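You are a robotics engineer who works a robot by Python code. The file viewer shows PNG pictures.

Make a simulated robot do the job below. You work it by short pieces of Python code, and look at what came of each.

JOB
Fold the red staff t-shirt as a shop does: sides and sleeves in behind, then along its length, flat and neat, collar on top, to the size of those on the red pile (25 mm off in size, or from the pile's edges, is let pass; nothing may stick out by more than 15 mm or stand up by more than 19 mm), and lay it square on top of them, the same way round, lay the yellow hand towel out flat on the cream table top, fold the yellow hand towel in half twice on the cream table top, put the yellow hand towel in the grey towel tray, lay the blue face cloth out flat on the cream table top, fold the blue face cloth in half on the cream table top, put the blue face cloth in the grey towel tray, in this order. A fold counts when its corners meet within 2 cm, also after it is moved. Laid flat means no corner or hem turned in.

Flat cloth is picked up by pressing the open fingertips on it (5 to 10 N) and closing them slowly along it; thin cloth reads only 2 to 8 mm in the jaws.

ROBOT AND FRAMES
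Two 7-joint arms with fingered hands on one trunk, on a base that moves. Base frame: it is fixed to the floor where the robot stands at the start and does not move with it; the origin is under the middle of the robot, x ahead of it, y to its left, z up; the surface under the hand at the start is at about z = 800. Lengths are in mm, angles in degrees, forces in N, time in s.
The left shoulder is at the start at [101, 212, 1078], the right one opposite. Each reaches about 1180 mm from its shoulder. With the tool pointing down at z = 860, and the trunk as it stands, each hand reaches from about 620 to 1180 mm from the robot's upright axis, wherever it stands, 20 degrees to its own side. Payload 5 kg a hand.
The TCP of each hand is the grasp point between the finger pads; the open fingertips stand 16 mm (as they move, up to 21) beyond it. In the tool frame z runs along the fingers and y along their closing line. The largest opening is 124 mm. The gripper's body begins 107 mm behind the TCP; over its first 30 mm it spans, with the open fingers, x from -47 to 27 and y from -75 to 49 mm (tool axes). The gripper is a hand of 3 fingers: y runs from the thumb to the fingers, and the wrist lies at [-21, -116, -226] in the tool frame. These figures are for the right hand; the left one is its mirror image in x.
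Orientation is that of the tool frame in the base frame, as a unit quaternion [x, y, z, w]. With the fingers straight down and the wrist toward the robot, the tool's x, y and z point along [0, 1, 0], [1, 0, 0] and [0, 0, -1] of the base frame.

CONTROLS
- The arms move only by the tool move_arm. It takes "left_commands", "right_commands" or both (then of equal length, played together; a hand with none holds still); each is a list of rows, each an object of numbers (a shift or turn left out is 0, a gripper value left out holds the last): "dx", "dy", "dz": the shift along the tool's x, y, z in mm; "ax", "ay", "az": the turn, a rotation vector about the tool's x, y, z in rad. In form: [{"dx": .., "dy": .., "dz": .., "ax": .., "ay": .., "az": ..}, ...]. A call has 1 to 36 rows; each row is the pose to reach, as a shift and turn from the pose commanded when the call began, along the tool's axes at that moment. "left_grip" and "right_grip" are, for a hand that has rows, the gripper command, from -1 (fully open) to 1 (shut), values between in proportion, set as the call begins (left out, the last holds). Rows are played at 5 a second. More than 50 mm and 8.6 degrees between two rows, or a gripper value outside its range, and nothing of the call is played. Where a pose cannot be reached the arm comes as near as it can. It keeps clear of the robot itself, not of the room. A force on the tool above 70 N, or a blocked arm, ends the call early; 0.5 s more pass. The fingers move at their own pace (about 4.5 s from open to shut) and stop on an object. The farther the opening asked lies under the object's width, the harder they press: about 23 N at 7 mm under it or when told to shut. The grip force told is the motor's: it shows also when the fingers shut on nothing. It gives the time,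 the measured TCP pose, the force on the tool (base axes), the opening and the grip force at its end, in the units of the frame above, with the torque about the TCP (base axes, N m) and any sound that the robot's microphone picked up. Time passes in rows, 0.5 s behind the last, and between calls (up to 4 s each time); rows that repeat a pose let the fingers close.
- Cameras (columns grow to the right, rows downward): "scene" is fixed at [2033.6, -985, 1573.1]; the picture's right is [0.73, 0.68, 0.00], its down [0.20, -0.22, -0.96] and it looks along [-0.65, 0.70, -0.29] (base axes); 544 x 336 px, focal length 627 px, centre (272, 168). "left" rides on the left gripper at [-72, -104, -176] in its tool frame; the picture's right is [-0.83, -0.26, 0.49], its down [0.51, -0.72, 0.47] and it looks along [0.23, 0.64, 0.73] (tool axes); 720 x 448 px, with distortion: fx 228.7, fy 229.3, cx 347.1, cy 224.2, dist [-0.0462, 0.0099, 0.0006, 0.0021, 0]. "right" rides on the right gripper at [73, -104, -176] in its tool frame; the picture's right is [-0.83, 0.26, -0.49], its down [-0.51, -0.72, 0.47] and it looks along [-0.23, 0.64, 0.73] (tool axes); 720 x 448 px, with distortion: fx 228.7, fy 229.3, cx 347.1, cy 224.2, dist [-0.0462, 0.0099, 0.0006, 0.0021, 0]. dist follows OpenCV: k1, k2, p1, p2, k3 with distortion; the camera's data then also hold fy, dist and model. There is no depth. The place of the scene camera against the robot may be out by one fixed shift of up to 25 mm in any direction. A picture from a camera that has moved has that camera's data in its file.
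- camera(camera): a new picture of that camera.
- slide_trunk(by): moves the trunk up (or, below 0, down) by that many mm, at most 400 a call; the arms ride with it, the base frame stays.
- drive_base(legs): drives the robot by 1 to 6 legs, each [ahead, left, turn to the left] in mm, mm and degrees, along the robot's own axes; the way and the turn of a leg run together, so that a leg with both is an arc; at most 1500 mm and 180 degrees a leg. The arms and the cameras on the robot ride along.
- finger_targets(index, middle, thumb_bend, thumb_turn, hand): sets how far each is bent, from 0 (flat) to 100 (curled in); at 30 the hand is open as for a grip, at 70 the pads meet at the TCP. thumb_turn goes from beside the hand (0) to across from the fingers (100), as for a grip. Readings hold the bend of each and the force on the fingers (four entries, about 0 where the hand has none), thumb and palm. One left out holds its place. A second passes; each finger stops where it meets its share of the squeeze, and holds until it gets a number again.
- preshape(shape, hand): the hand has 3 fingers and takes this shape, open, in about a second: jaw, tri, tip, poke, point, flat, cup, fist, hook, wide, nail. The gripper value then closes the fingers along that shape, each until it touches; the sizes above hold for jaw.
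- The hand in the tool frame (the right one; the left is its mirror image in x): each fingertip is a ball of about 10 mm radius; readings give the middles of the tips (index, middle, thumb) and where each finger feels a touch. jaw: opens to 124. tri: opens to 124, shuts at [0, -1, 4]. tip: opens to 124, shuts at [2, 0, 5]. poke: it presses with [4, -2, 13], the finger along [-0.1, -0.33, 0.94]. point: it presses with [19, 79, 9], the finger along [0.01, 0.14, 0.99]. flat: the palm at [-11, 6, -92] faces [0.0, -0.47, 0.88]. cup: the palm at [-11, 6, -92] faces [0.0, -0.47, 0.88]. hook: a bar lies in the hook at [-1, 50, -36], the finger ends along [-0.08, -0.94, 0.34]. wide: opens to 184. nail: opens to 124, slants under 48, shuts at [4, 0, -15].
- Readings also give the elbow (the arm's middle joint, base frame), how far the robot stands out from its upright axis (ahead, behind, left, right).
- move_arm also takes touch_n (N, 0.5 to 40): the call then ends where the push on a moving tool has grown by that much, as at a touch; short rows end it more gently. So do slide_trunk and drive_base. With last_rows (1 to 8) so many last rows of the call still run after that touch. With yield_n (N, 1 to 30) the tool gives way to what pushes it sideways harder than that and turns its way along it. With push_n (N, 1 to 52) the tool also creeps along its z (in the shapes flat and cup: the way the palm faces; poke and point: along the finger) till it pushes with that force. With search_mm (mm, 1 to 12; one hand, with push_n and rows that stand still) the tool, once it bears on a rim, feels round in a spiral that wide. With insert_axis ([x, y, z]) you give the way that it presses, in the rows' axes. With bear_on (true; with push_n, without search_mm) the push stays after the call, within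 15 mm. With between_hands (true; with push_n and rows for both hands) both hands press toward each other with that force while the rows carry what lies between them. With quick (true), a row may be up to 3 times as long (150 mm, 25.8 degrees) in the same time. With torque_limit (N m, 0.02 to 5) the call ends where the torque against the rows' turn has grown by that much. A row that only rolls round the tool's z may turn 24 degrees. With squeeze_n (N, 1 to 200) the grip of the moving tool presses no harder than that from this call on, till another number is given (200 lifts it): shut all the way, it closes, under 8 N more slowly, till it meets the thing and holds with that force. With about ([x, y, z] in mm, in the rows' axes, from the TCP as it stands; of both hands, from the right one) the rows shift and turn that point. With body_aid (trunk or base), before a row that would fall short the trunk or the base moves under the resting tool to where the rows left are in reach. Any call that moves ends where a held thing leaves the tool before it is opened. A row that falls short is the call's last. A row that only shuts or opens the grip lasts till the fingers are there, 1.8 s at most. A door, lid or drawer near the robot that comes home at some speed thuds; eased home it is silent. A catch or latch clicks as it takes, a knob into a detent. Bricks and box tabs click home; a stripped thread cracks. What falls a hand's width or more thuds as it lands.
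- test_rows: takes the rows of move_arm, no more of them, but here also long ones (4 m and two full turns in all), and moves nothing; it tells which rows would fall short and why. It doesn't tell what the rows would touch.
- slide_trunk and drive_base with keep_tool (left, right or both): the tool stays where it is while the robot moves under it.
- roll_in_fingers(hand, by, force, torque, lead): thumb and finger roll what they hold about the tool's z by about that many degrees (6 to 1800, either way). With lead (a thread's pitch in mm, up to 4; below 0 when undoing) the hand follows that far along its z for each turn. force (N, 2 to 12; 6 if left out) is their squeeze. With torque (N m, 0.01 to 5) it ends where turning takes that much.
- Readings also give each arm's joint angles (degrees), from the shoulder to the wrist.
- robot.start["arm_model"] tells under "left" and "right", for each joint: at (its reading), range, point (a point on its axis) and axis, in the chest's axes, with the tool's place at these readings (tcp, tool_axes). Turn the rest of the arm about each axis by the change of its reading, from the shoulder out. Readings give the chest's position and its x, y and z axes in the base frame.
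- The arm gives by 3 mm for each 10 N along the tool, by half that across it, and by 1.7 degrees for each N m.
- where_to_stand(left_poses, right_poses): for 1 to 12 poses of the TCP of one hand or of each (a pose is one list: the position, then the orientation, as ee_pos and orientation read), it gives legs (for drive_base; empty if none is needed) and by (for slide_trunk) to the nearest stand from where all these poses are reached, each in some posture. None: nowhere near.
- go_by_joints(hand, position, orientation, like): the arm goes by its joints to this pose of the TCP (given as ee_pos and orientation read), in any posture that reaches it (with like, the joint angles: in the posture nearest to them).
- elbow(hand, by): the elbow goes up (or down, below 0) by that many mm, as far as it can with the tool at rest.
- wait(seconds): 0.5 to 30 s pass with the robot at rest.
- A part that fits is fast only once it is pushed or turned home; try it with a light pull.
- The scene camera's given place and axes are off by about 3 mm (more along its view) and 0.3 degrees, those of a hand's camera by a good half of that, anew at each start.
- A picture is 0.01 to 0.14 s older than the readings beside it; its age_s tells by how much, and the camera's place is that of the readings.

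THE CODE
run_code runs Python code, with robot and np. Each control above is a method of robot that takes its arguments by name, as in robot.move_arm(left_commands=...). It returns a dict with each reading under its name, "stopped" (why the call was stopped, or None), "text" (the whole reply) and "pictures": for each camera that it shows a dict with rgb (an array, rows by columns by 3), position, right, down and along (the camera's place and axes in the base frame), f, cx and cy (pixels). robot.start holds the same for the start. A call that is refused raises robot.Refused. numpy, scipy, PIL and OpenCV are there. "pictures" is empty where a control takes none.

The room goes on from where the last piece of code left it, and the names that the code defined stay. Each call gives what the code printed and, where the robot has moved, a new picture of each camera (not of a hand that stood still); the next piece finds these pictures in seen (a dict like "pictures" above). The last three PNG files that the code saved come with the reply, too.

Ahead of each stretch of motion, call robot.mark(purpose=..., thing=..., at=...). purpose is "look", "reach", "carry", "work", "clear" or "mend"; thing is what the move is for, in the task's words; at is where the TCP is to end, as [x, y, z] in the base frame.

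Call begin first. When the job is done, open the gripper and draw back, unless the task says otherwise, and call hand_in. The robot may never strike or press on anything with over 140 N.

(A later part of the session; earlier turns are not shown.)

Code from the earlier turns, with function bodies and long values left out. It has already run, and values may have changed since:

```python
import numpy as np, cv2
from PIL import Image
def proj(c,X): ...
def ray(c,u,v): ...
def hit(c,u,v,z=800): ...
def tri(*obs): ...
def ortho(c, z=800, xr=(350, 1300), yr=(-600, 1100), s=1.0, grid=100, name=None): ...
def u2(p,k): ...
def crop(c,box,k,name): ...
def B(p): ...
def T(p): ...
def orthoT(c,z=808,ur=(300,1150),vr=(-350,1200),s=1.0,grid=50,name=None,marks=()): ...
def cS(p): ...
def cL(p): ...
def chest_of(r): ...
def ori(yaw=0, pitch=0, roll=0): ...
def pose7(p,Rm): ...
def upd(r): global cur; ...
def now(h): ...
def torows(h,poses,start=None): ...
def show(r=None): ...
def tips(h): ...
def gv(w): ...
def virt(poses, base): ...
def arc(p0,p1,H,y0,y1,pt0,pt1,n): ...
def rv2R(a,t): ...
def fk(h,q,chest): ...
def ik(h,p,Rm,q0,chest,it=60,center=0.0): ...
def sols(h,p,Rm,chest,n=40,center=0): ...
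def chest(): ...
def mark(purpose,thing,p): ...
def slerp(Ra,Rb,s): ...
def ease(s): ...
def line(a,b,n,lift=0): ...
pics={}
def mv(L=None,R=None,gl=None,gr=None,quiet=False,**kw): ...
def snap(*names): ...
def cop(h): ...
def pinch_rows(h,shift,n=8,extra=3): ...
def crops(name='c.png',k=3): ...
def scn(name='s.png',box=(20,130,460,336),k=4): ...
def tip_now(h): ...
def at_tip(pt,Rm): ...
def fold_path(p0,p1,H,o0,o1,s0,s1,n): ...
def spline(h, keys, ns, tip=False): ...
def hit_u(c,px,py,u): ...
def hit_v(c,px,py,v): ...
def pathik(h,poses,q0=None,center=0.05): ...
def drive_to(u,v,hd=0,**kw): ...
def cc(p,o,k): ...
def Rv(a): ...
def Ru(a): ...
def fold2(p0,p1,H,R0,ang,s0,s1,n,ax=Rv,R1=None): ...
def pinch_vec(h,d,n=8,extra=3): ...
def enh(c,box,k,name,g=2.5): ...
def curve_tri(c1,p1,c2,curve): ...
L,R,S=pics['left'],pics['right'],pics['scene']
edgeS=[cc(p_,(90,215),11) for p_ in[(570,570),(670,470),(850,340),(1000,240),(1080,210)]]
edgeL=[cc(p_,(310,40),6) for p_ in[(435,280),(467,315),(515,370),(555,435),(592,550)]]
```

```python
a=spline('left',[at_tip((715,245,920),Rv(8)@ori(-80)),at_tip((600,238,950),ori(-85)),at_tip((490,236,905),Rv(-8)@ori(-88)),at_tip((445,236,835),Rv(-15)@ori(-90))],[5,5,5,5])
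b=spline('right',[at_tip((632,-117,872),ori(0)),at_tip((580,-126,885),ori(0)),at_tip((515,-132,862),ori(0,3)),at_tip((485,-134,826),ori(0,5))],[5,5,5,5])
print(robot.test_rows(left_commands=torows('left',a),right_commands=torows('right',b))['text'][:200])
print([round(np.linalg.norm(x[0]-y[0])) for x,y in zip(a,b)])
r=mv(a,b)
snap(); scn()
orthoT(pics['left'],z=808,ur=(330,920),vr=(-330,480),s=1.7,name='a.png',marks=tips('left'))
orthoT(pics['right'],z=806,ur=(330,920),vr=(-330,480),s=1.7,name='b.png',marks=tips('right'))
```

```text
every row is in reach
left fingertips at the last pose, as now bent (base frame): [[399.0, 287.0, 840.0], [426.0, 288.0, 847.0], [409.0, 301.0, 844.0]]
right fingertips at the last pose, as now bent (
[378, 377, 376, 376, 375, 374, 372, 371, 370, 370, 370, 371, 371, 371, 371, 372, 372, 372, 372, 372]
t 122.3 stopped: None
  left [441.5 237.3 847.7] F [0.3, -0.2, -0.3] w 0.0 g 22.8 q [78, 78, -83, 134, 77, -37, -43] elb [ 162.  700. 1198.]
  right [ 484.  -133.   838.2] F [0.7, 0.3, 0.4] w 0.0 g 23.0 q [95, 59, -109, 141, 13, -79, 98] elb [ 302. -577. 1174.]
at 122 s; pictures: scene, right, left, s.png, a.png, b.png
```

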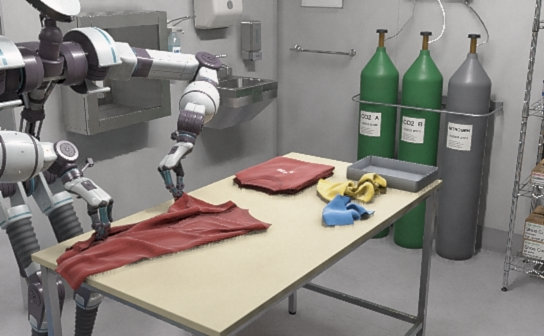

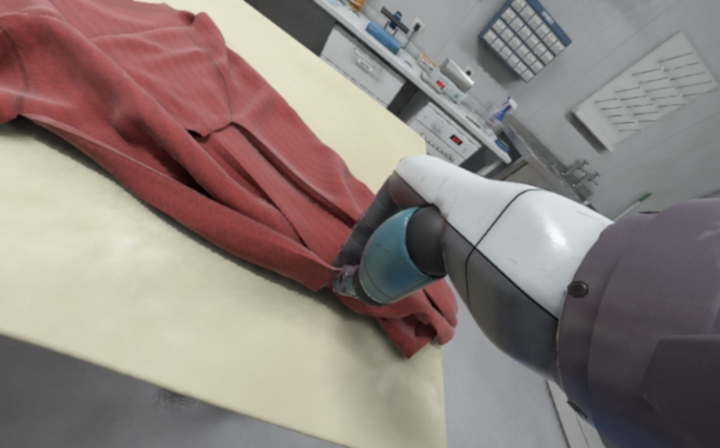

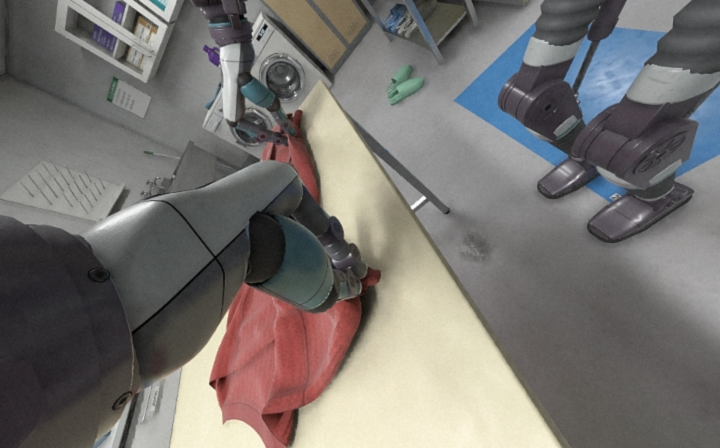

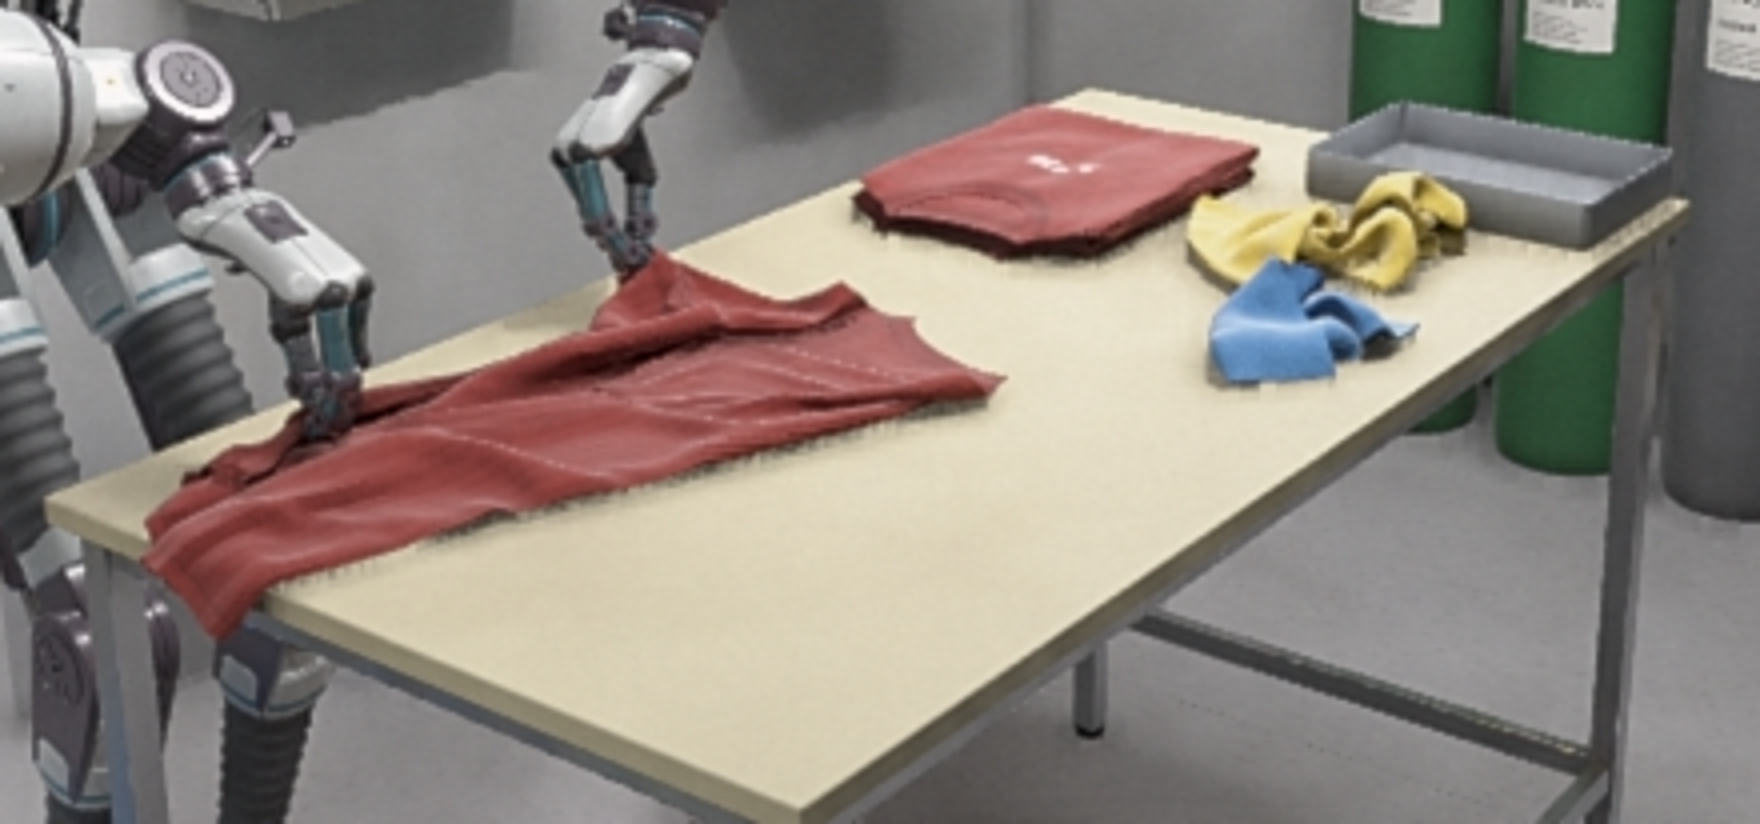

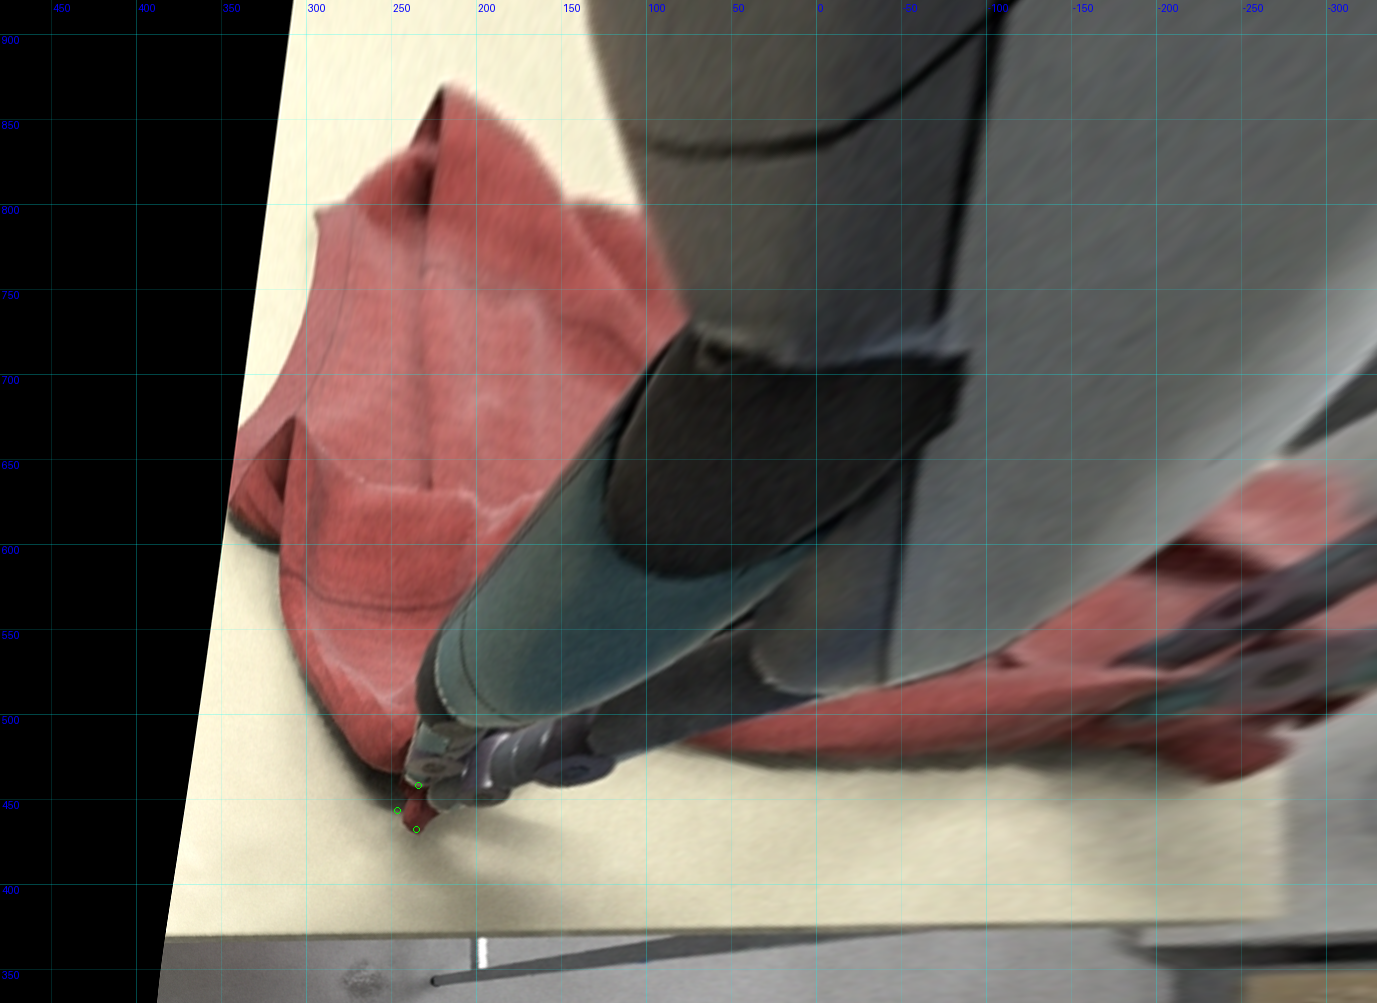

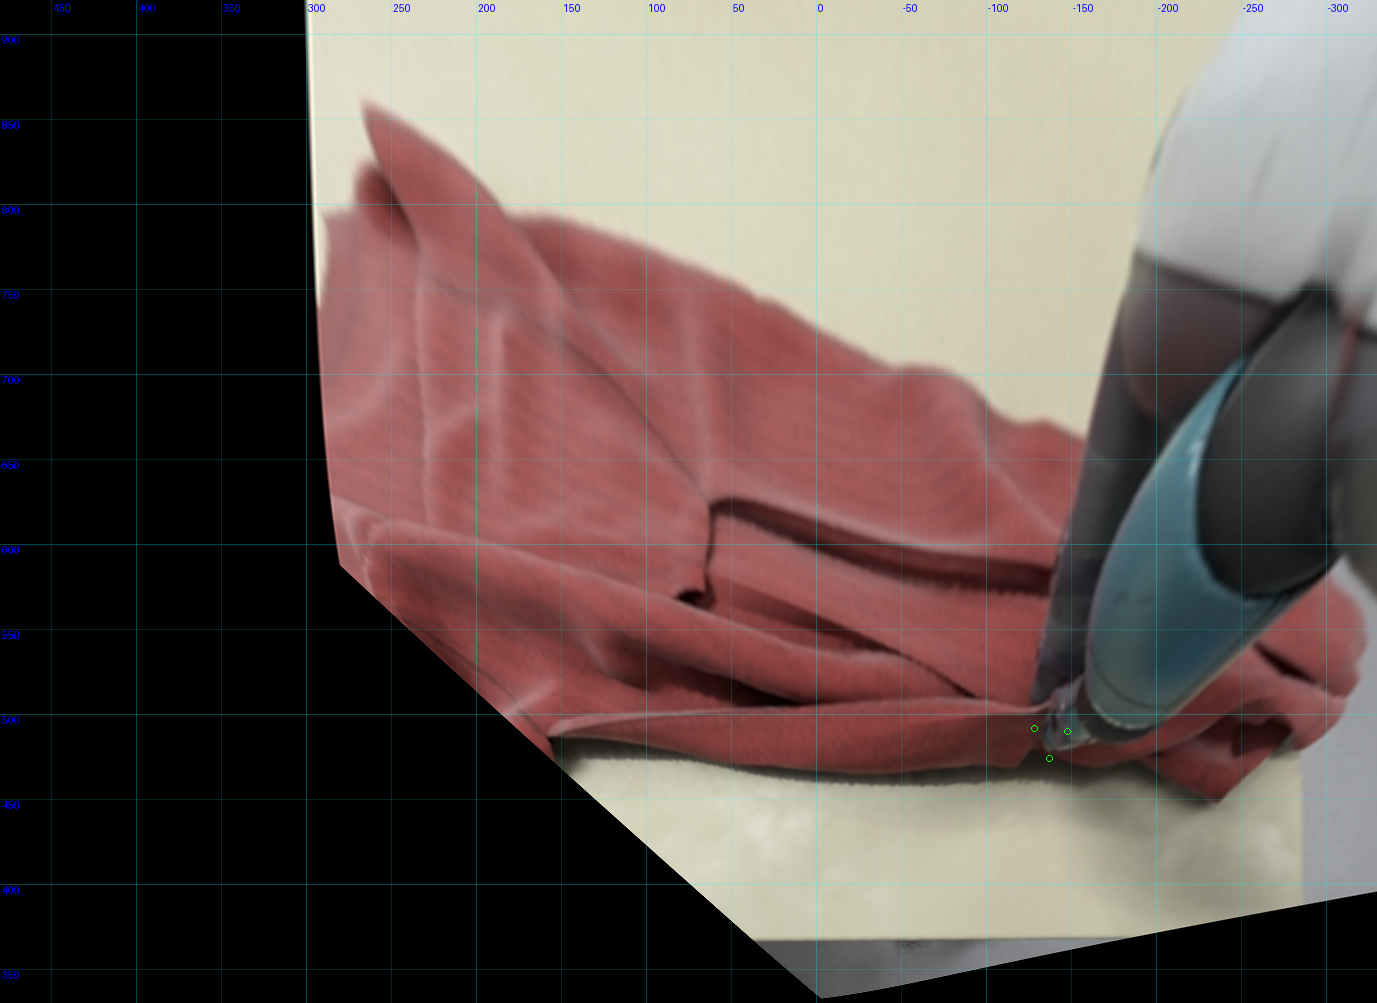

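```python
mark('mend','red staff t-shirt, dragged askew; far fold at the hem',(610,-255,825))
r=mv(None,spline('right',[((484,-133,842),ori(0,3)),((500,-150,900),ori(0,0)),((560,-235,935),ori(-10,0))],[4,3,6]),None,gv(40))
snap()
orthoT(pics['scene'],z=812,ur=(330,920),vr=(-420,400),s=1.7,name='a.png')
orthoT(pics['right'],z=810,ur=(330,920),vr=(-420,400),s=1.7,name='b.png',marks=tips('right'))
crop(pics['scene'],(30,180,290,305),6,'c.png')
```

```text
t 125.3 stopped: None
  left [441.8 237.2 847.7] F [0.3, -0.2, -0.3] w 0.0 g 22.8 q [78, 78, -83, 134, 77, -37, -43] elb [ 162.  700. 1198.]
  right [ 560.3 -234.9  934.8] F [0.2, 0.1, 0.2] w 39.7 g 0.1 q [108, 70, -101, 136, 39, -74, 86] elb [ 242. -621. 1247.]
at 126 s; pictures: scene, right, a.png, b.png, c.png
```

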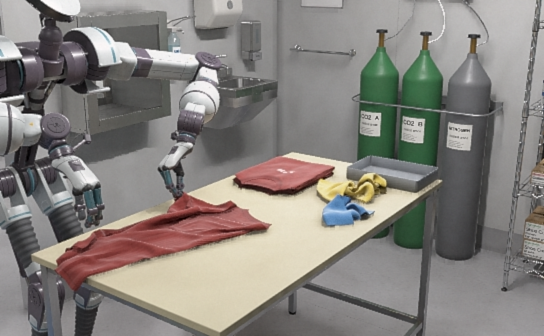

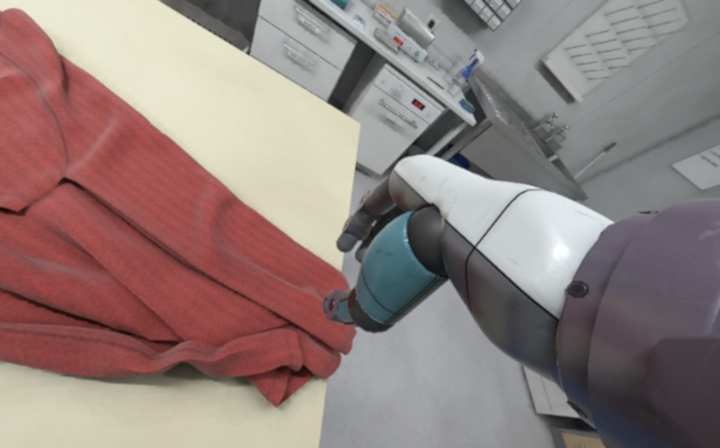

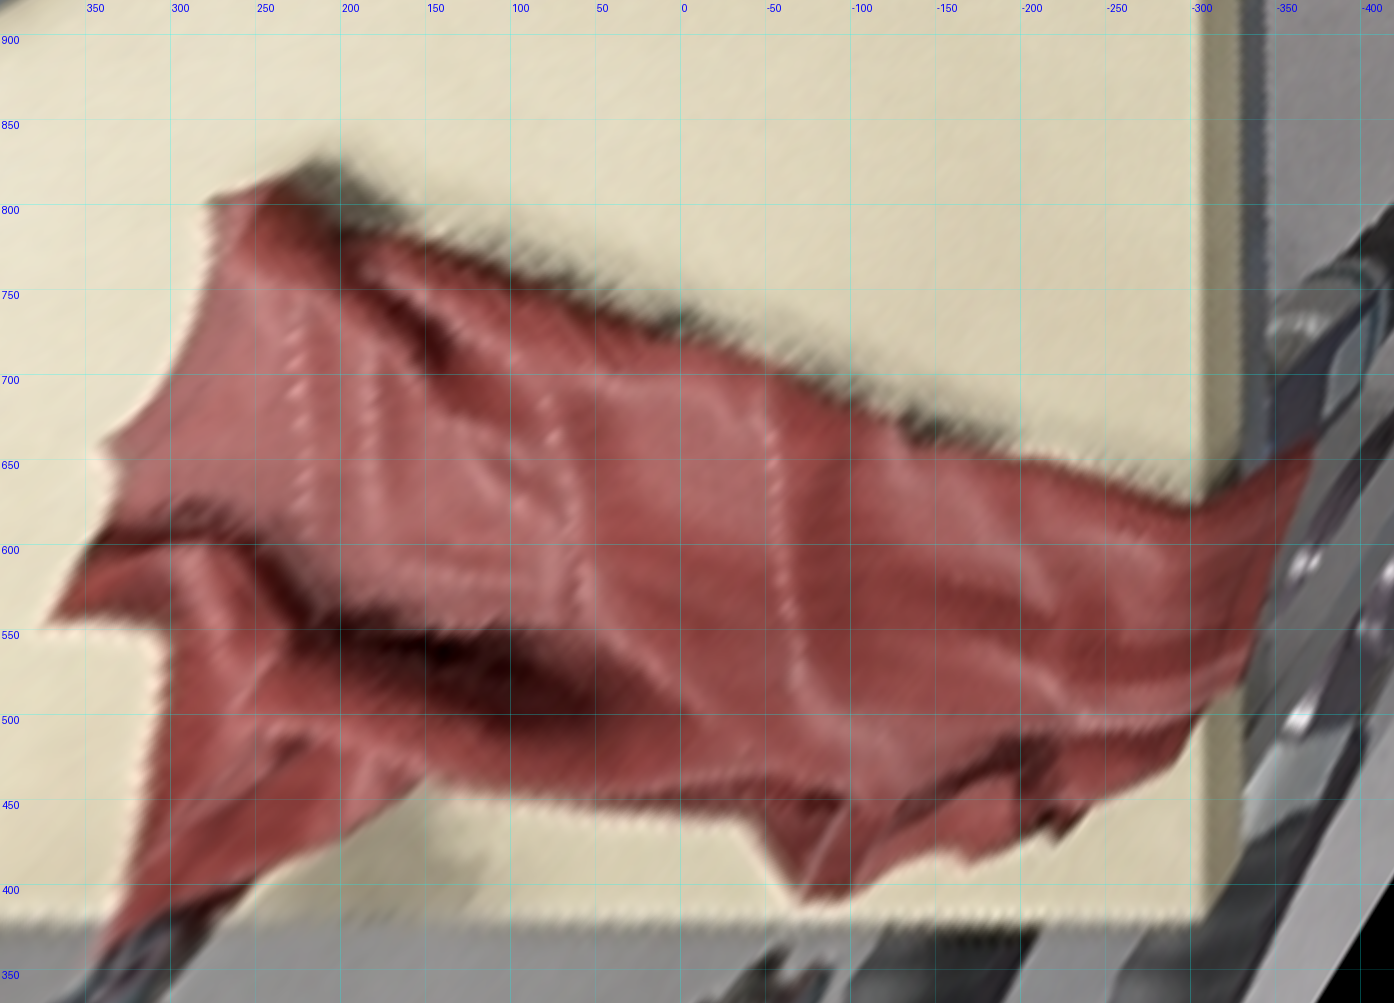

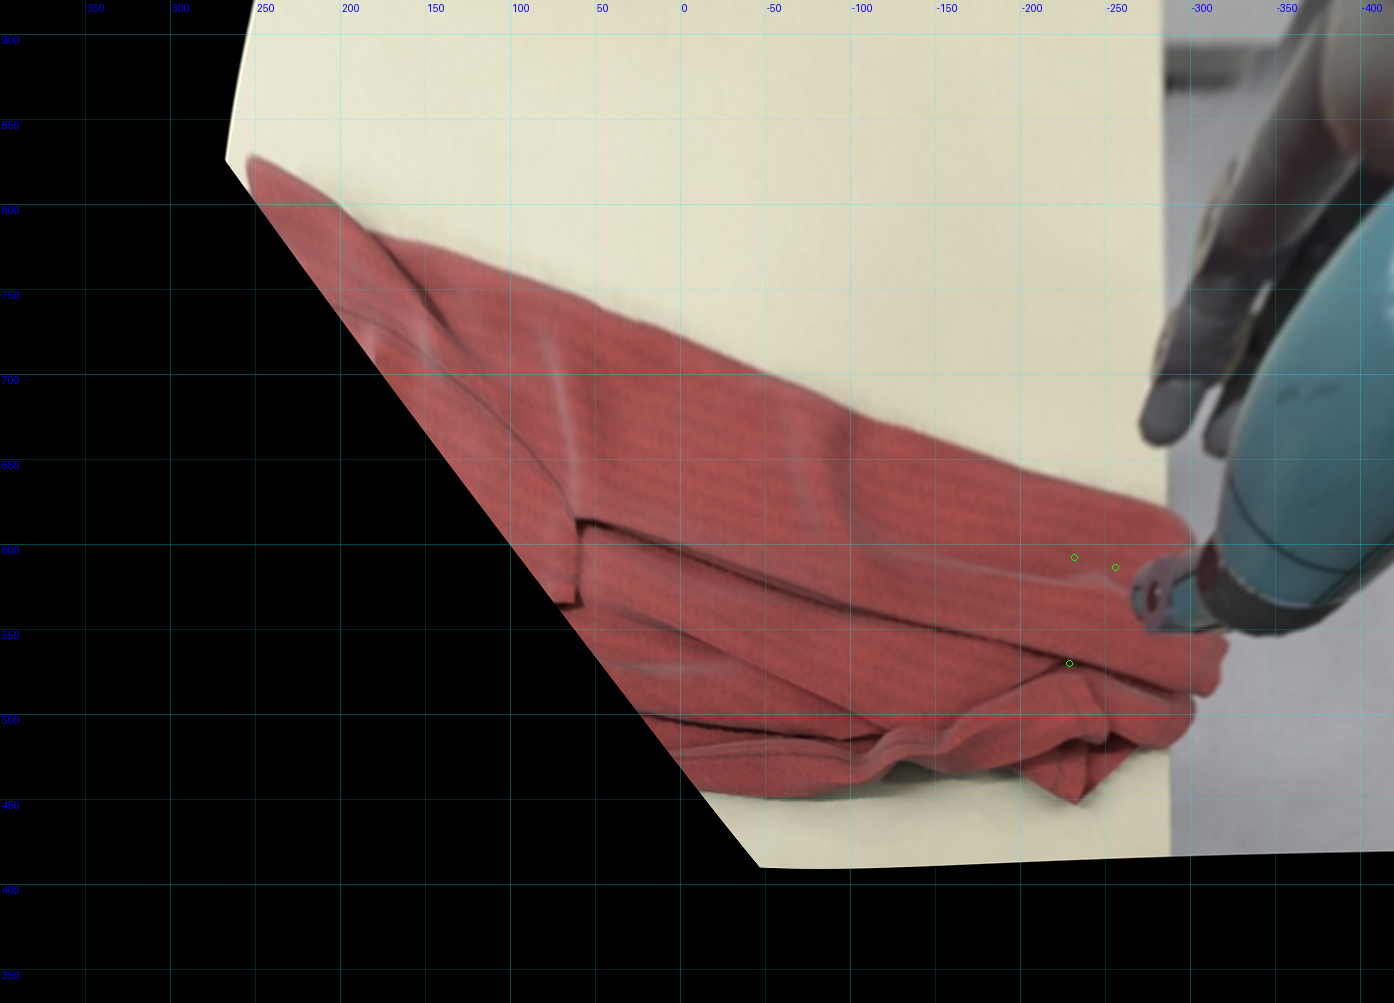

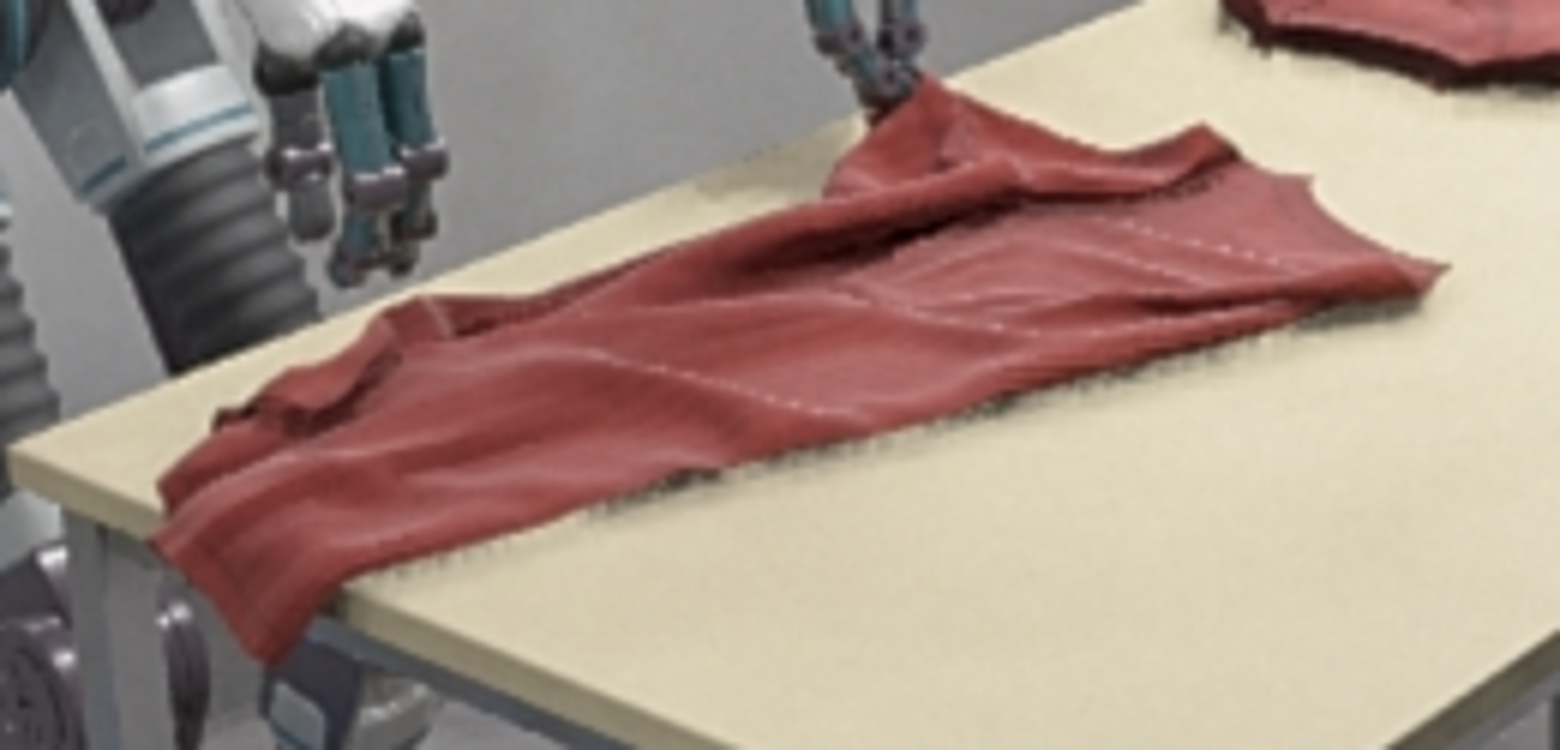

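```python
mark('mend','red staff t-shirt, take the far fold at both ends',(803,215,825))
a=spline('left',[((440,237,842),Rv(-12)@ori(-90)),((480,245,930),ori(-80)),((700,235,930),ori(-40)),((800,212,880),ori(-21))],[4,4,7,5])
b=spline('right',[((608,-252,880),ori(-15))],[20])
r=mv(a,b,gv(32),gv(32))
snap()
orthoT(pics['left'],z=815,ur=(560,900),vr=(0,380),s=2.8,name='a.png',marks=tips('left'))
orthoT(pics['right'],z=810,ur=(430,750),vr=(-350,0),s=2.8,name='b.png',marks=tips('right'))
```

```text
t 130.0 stopped: None
  left [799.9 211.7 879.7] F [0.2, 0.3, -0.1] w 33.2 g 0.1 q [91, 48, -78, 95, 56, -53, 32] elb [ 372.  570. 1145.]
  right [ 606.7 -251.7  879.5] F [0.1, 0.4, 0.3] w 30.0 g 0.1 q [104, 66, -103, 127, 35, -71, 90] elb [ 269. -607. 1229.]
at 130 s; pictures: scene, right, left, a.png, b.png
```

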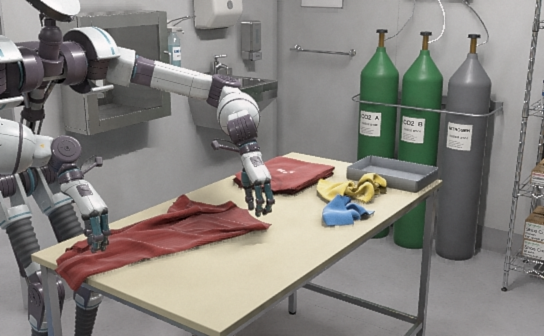

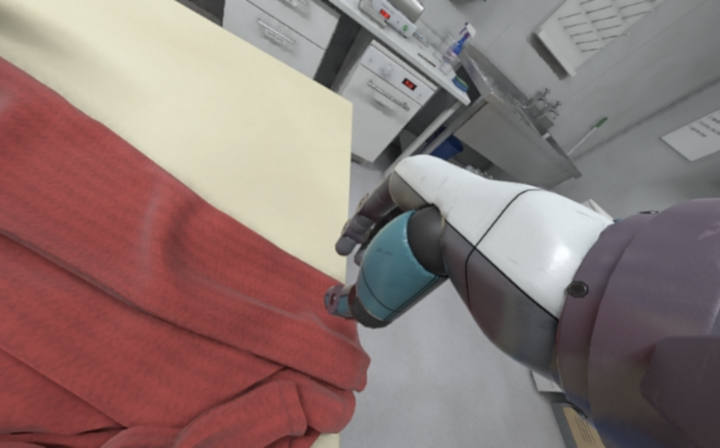

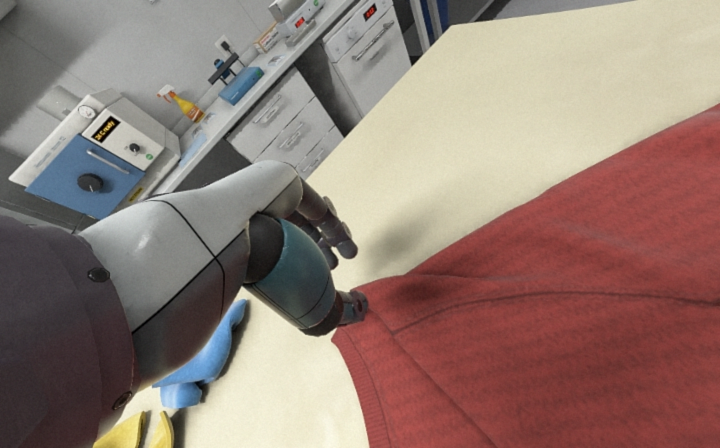

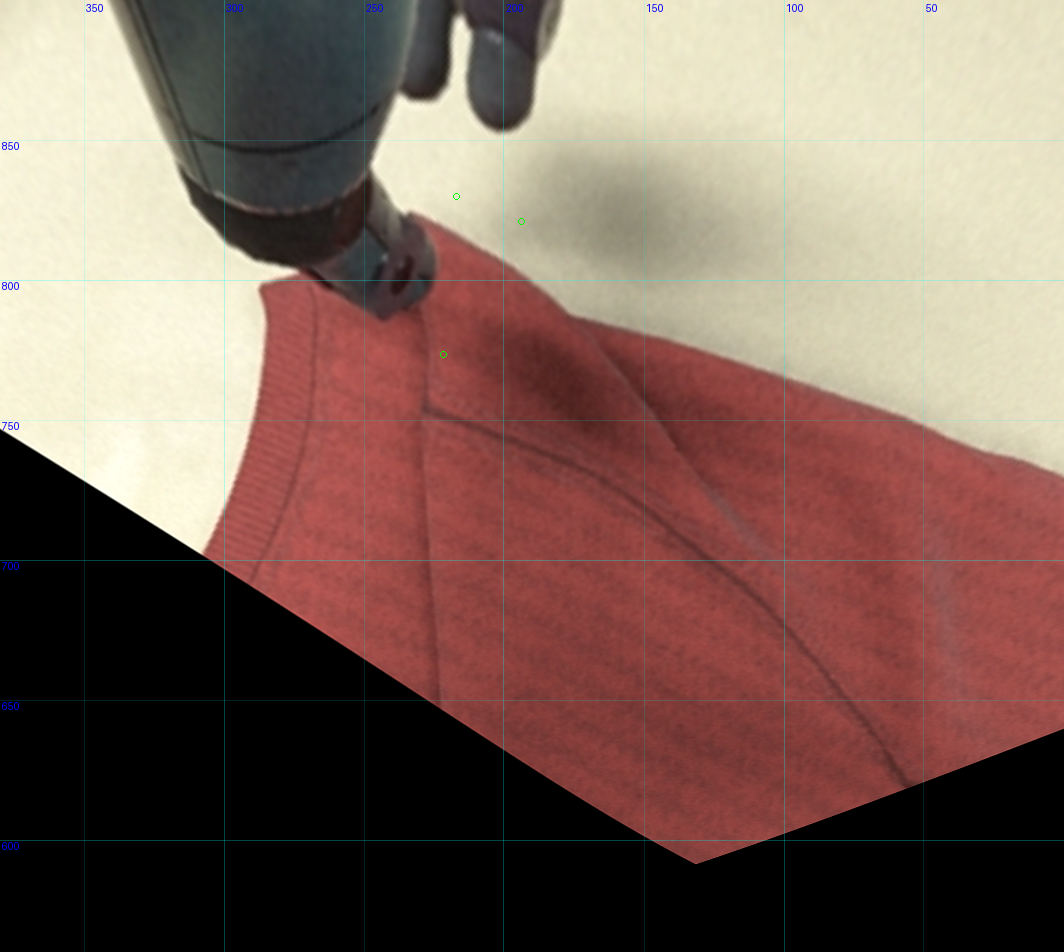

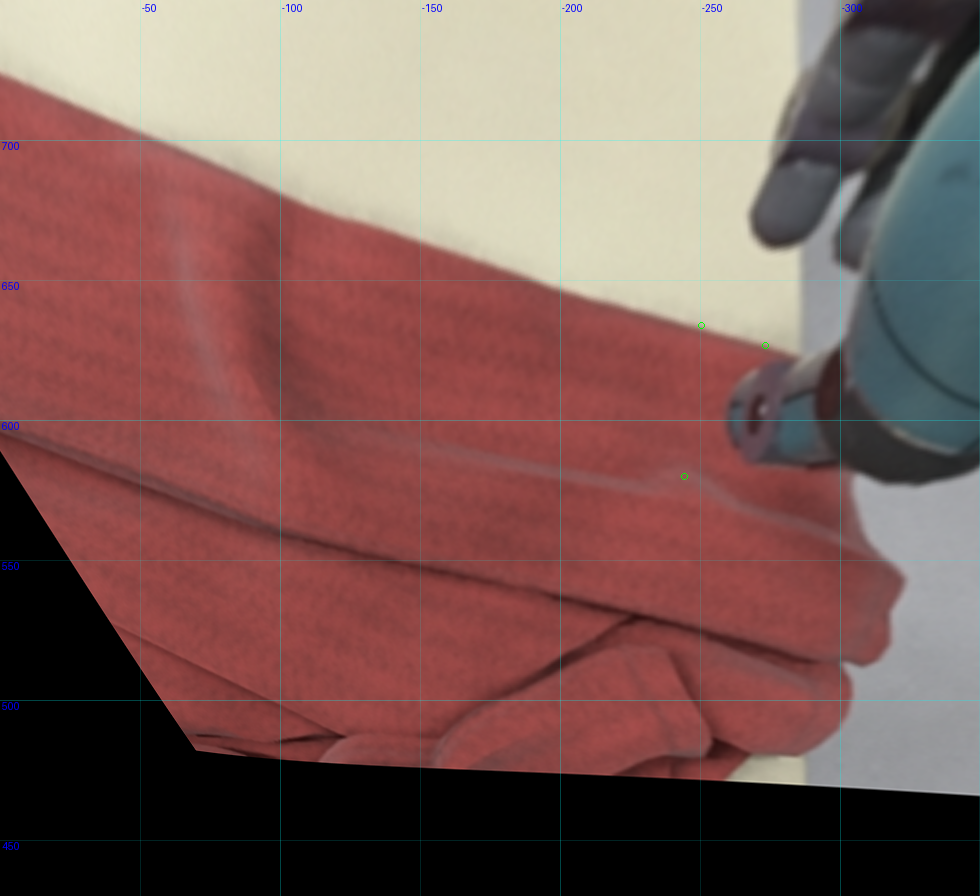

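```python
r=mv(line(now('left'),((787,205,829),ori(-22)),5),line(now('right'),((603,-250,826),ori(-15)),5),quiet=True)
r=mv([now('left')]*7,[now('right')]*7,push_n=7); print(cop('left'),cop('right'))
r=mv(pinch_rows('left',-8,6,3),pinch_rows('right',-8,6,3),1,1,push_n=7)
pl,pr=now('left')[0],now('right')[0]; print(np.linalg.norm(pl-pr))
r=mv(line(now('left'),((815,268,845),ori(-12)),9),line(now('right'),((700,-218,843),ori(-9)),9))
print(np.linalg.norm(now('left')[0]-now('right')[0]))
snap(); scn()
```

```text
t 133.4 stopped: None
  left [786.5 204.5 820.8] F [-0.6, 0.4, 7.9] w 30.4 g 0.1 q [86, 47, -79, 94, 52, -50, 33] elb [ 366.  563. 1117.]
  right [ 602.8 -249.3  819. ] F [0.0, -0.1, 6.7] w 30.2 g 0.0 q [99, 64, -105, 124, 28, -68, 94] elb [ 278. -598. 1203.]
[  0. -25.] [ -6. -31.]
t 135.7 stopped: None
  left [779.4 207.8 820.8] F [1.5, 0.6, 7.0] w 0.0 g 23.0 q [86, 48, -78, 95, 51, -50, 34] elb [ 360.  568. 1117.]
  right [ 595.4 -247.1  819.1] F [-1.5, 0.1, 8.6] w 0.0 g 23.0 q [98, 64, -105, 124, 28, -69, 95] elb [ 275. -599. 1202.]
490.62575350260613
t 138.1 stopped: None
  left [815.1 267.3 841.5] F [0.0, -0.1, -0.5] w 0.0 g 22.1 q [87, 49, -76, 92, 51, -53, 38] elb [ 356.  578. 1125.]
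  right [ 700.2 -218.8  840.4] F [-0.2, 0.3, 0.6] w 0.0 g 23.4 q [103, 56, -103, 112, 37, -63, 83] elb [ 336. -561. 1208.]
499.53149049884735
at 138 s; pictures: scene, right, left, s.png
```

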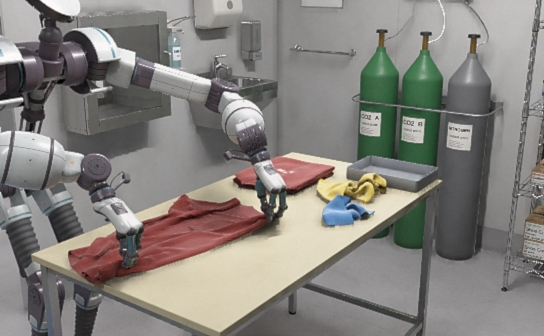

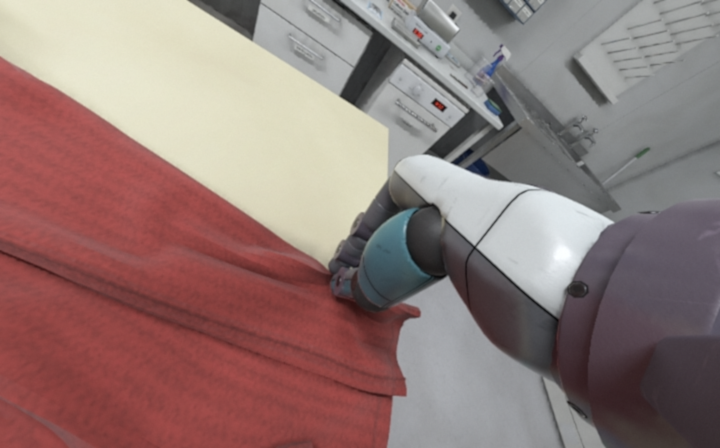

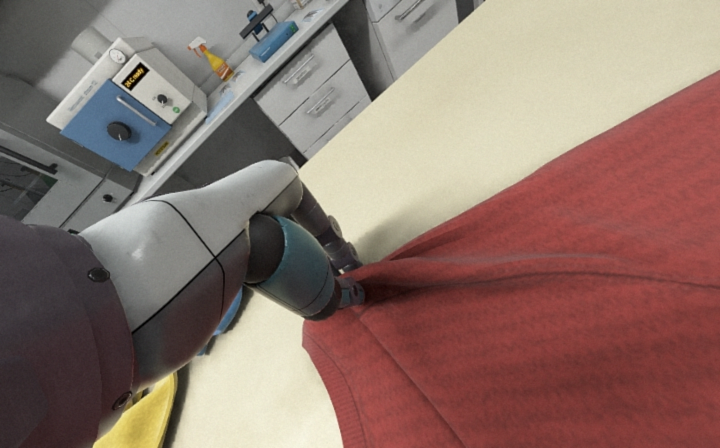

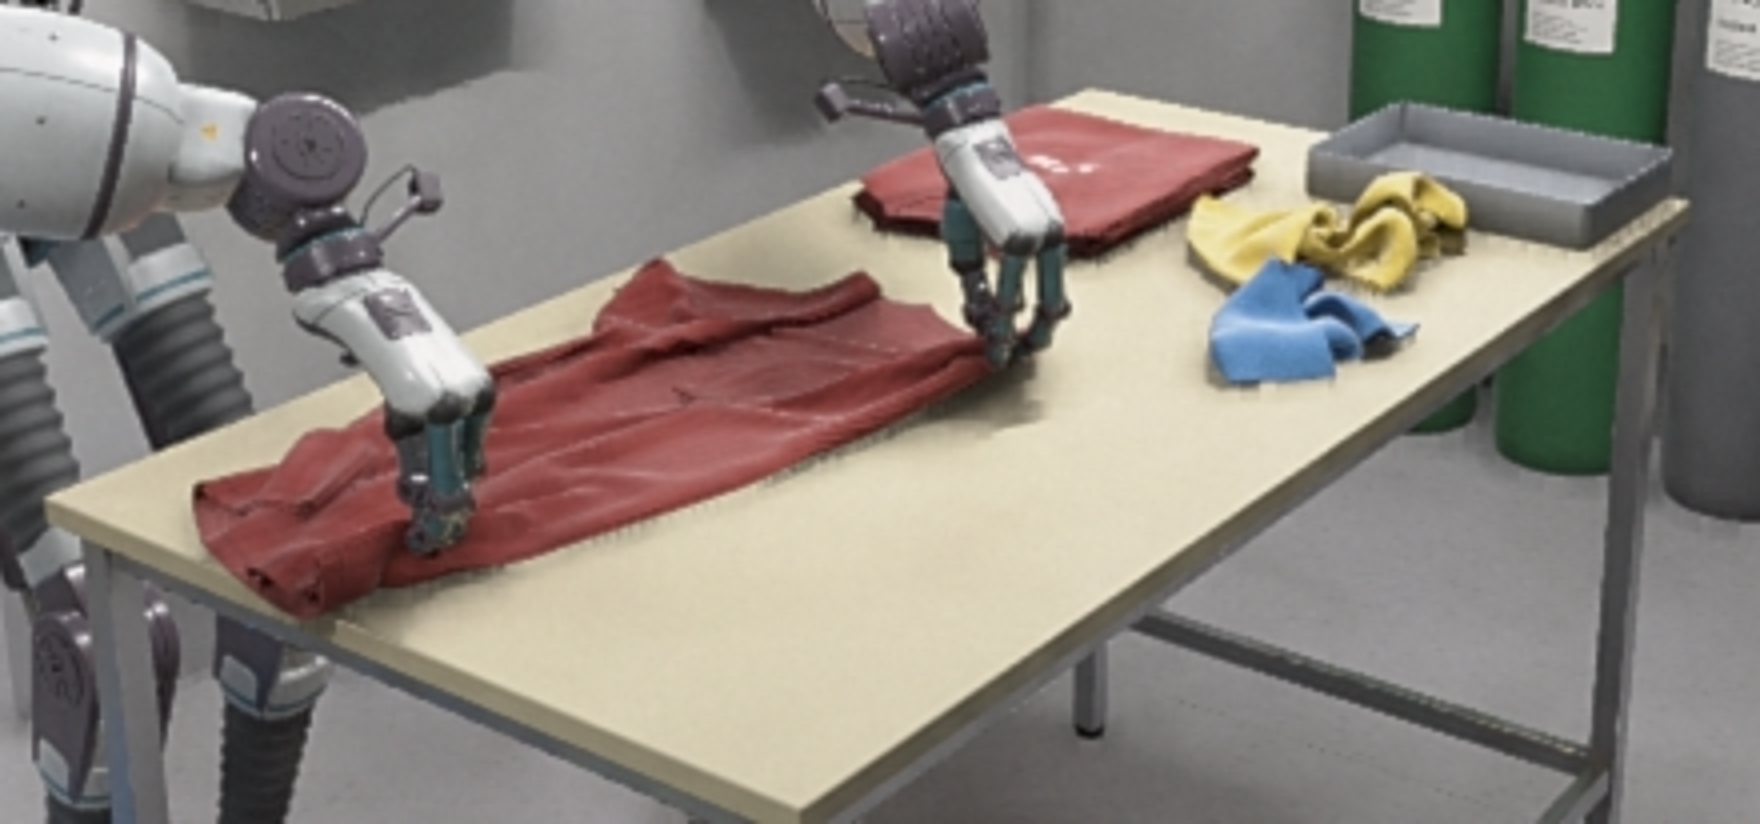

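```python
a=spline('left',[((838,345,848),ori(0)),((845,354,830),ori(0))],[9,3])
b=spline('right',[((830,-166,846),ori(0)),((847,-157,828),ori(0))],[9,3])
r=mv(a,b)
snap(); scn()
orthoT(pics['left'],z=810,ur=(400,920),vr=(-330,480),s=1.7,name='a.png',marks=tips('left'))
orthoT(pics['right'],z=808,ur=(400,920),vr=(-330,480),s=1.7,name='b.png',marks=tips('right'))
```

```text
t 145.2 stopped: None
  left [844.4 355.  829.4] F [0.0, -0.5, -0.2] w 0.0 g 22.7 q [86, 50, -74, 85, 48, -53, 43] elb [ 345.  586. 1126.]
  right [ 846.9 -156.9  828. ] F [0.1, 0.5, 0.4] w 0.0 g 23.3 q [104, 40, -102, 87, 48, -50, 66] elb [ 427. -467. 1199.]
at 145 s; pictures: scene, right, left, s.png, a.png, b.png
```

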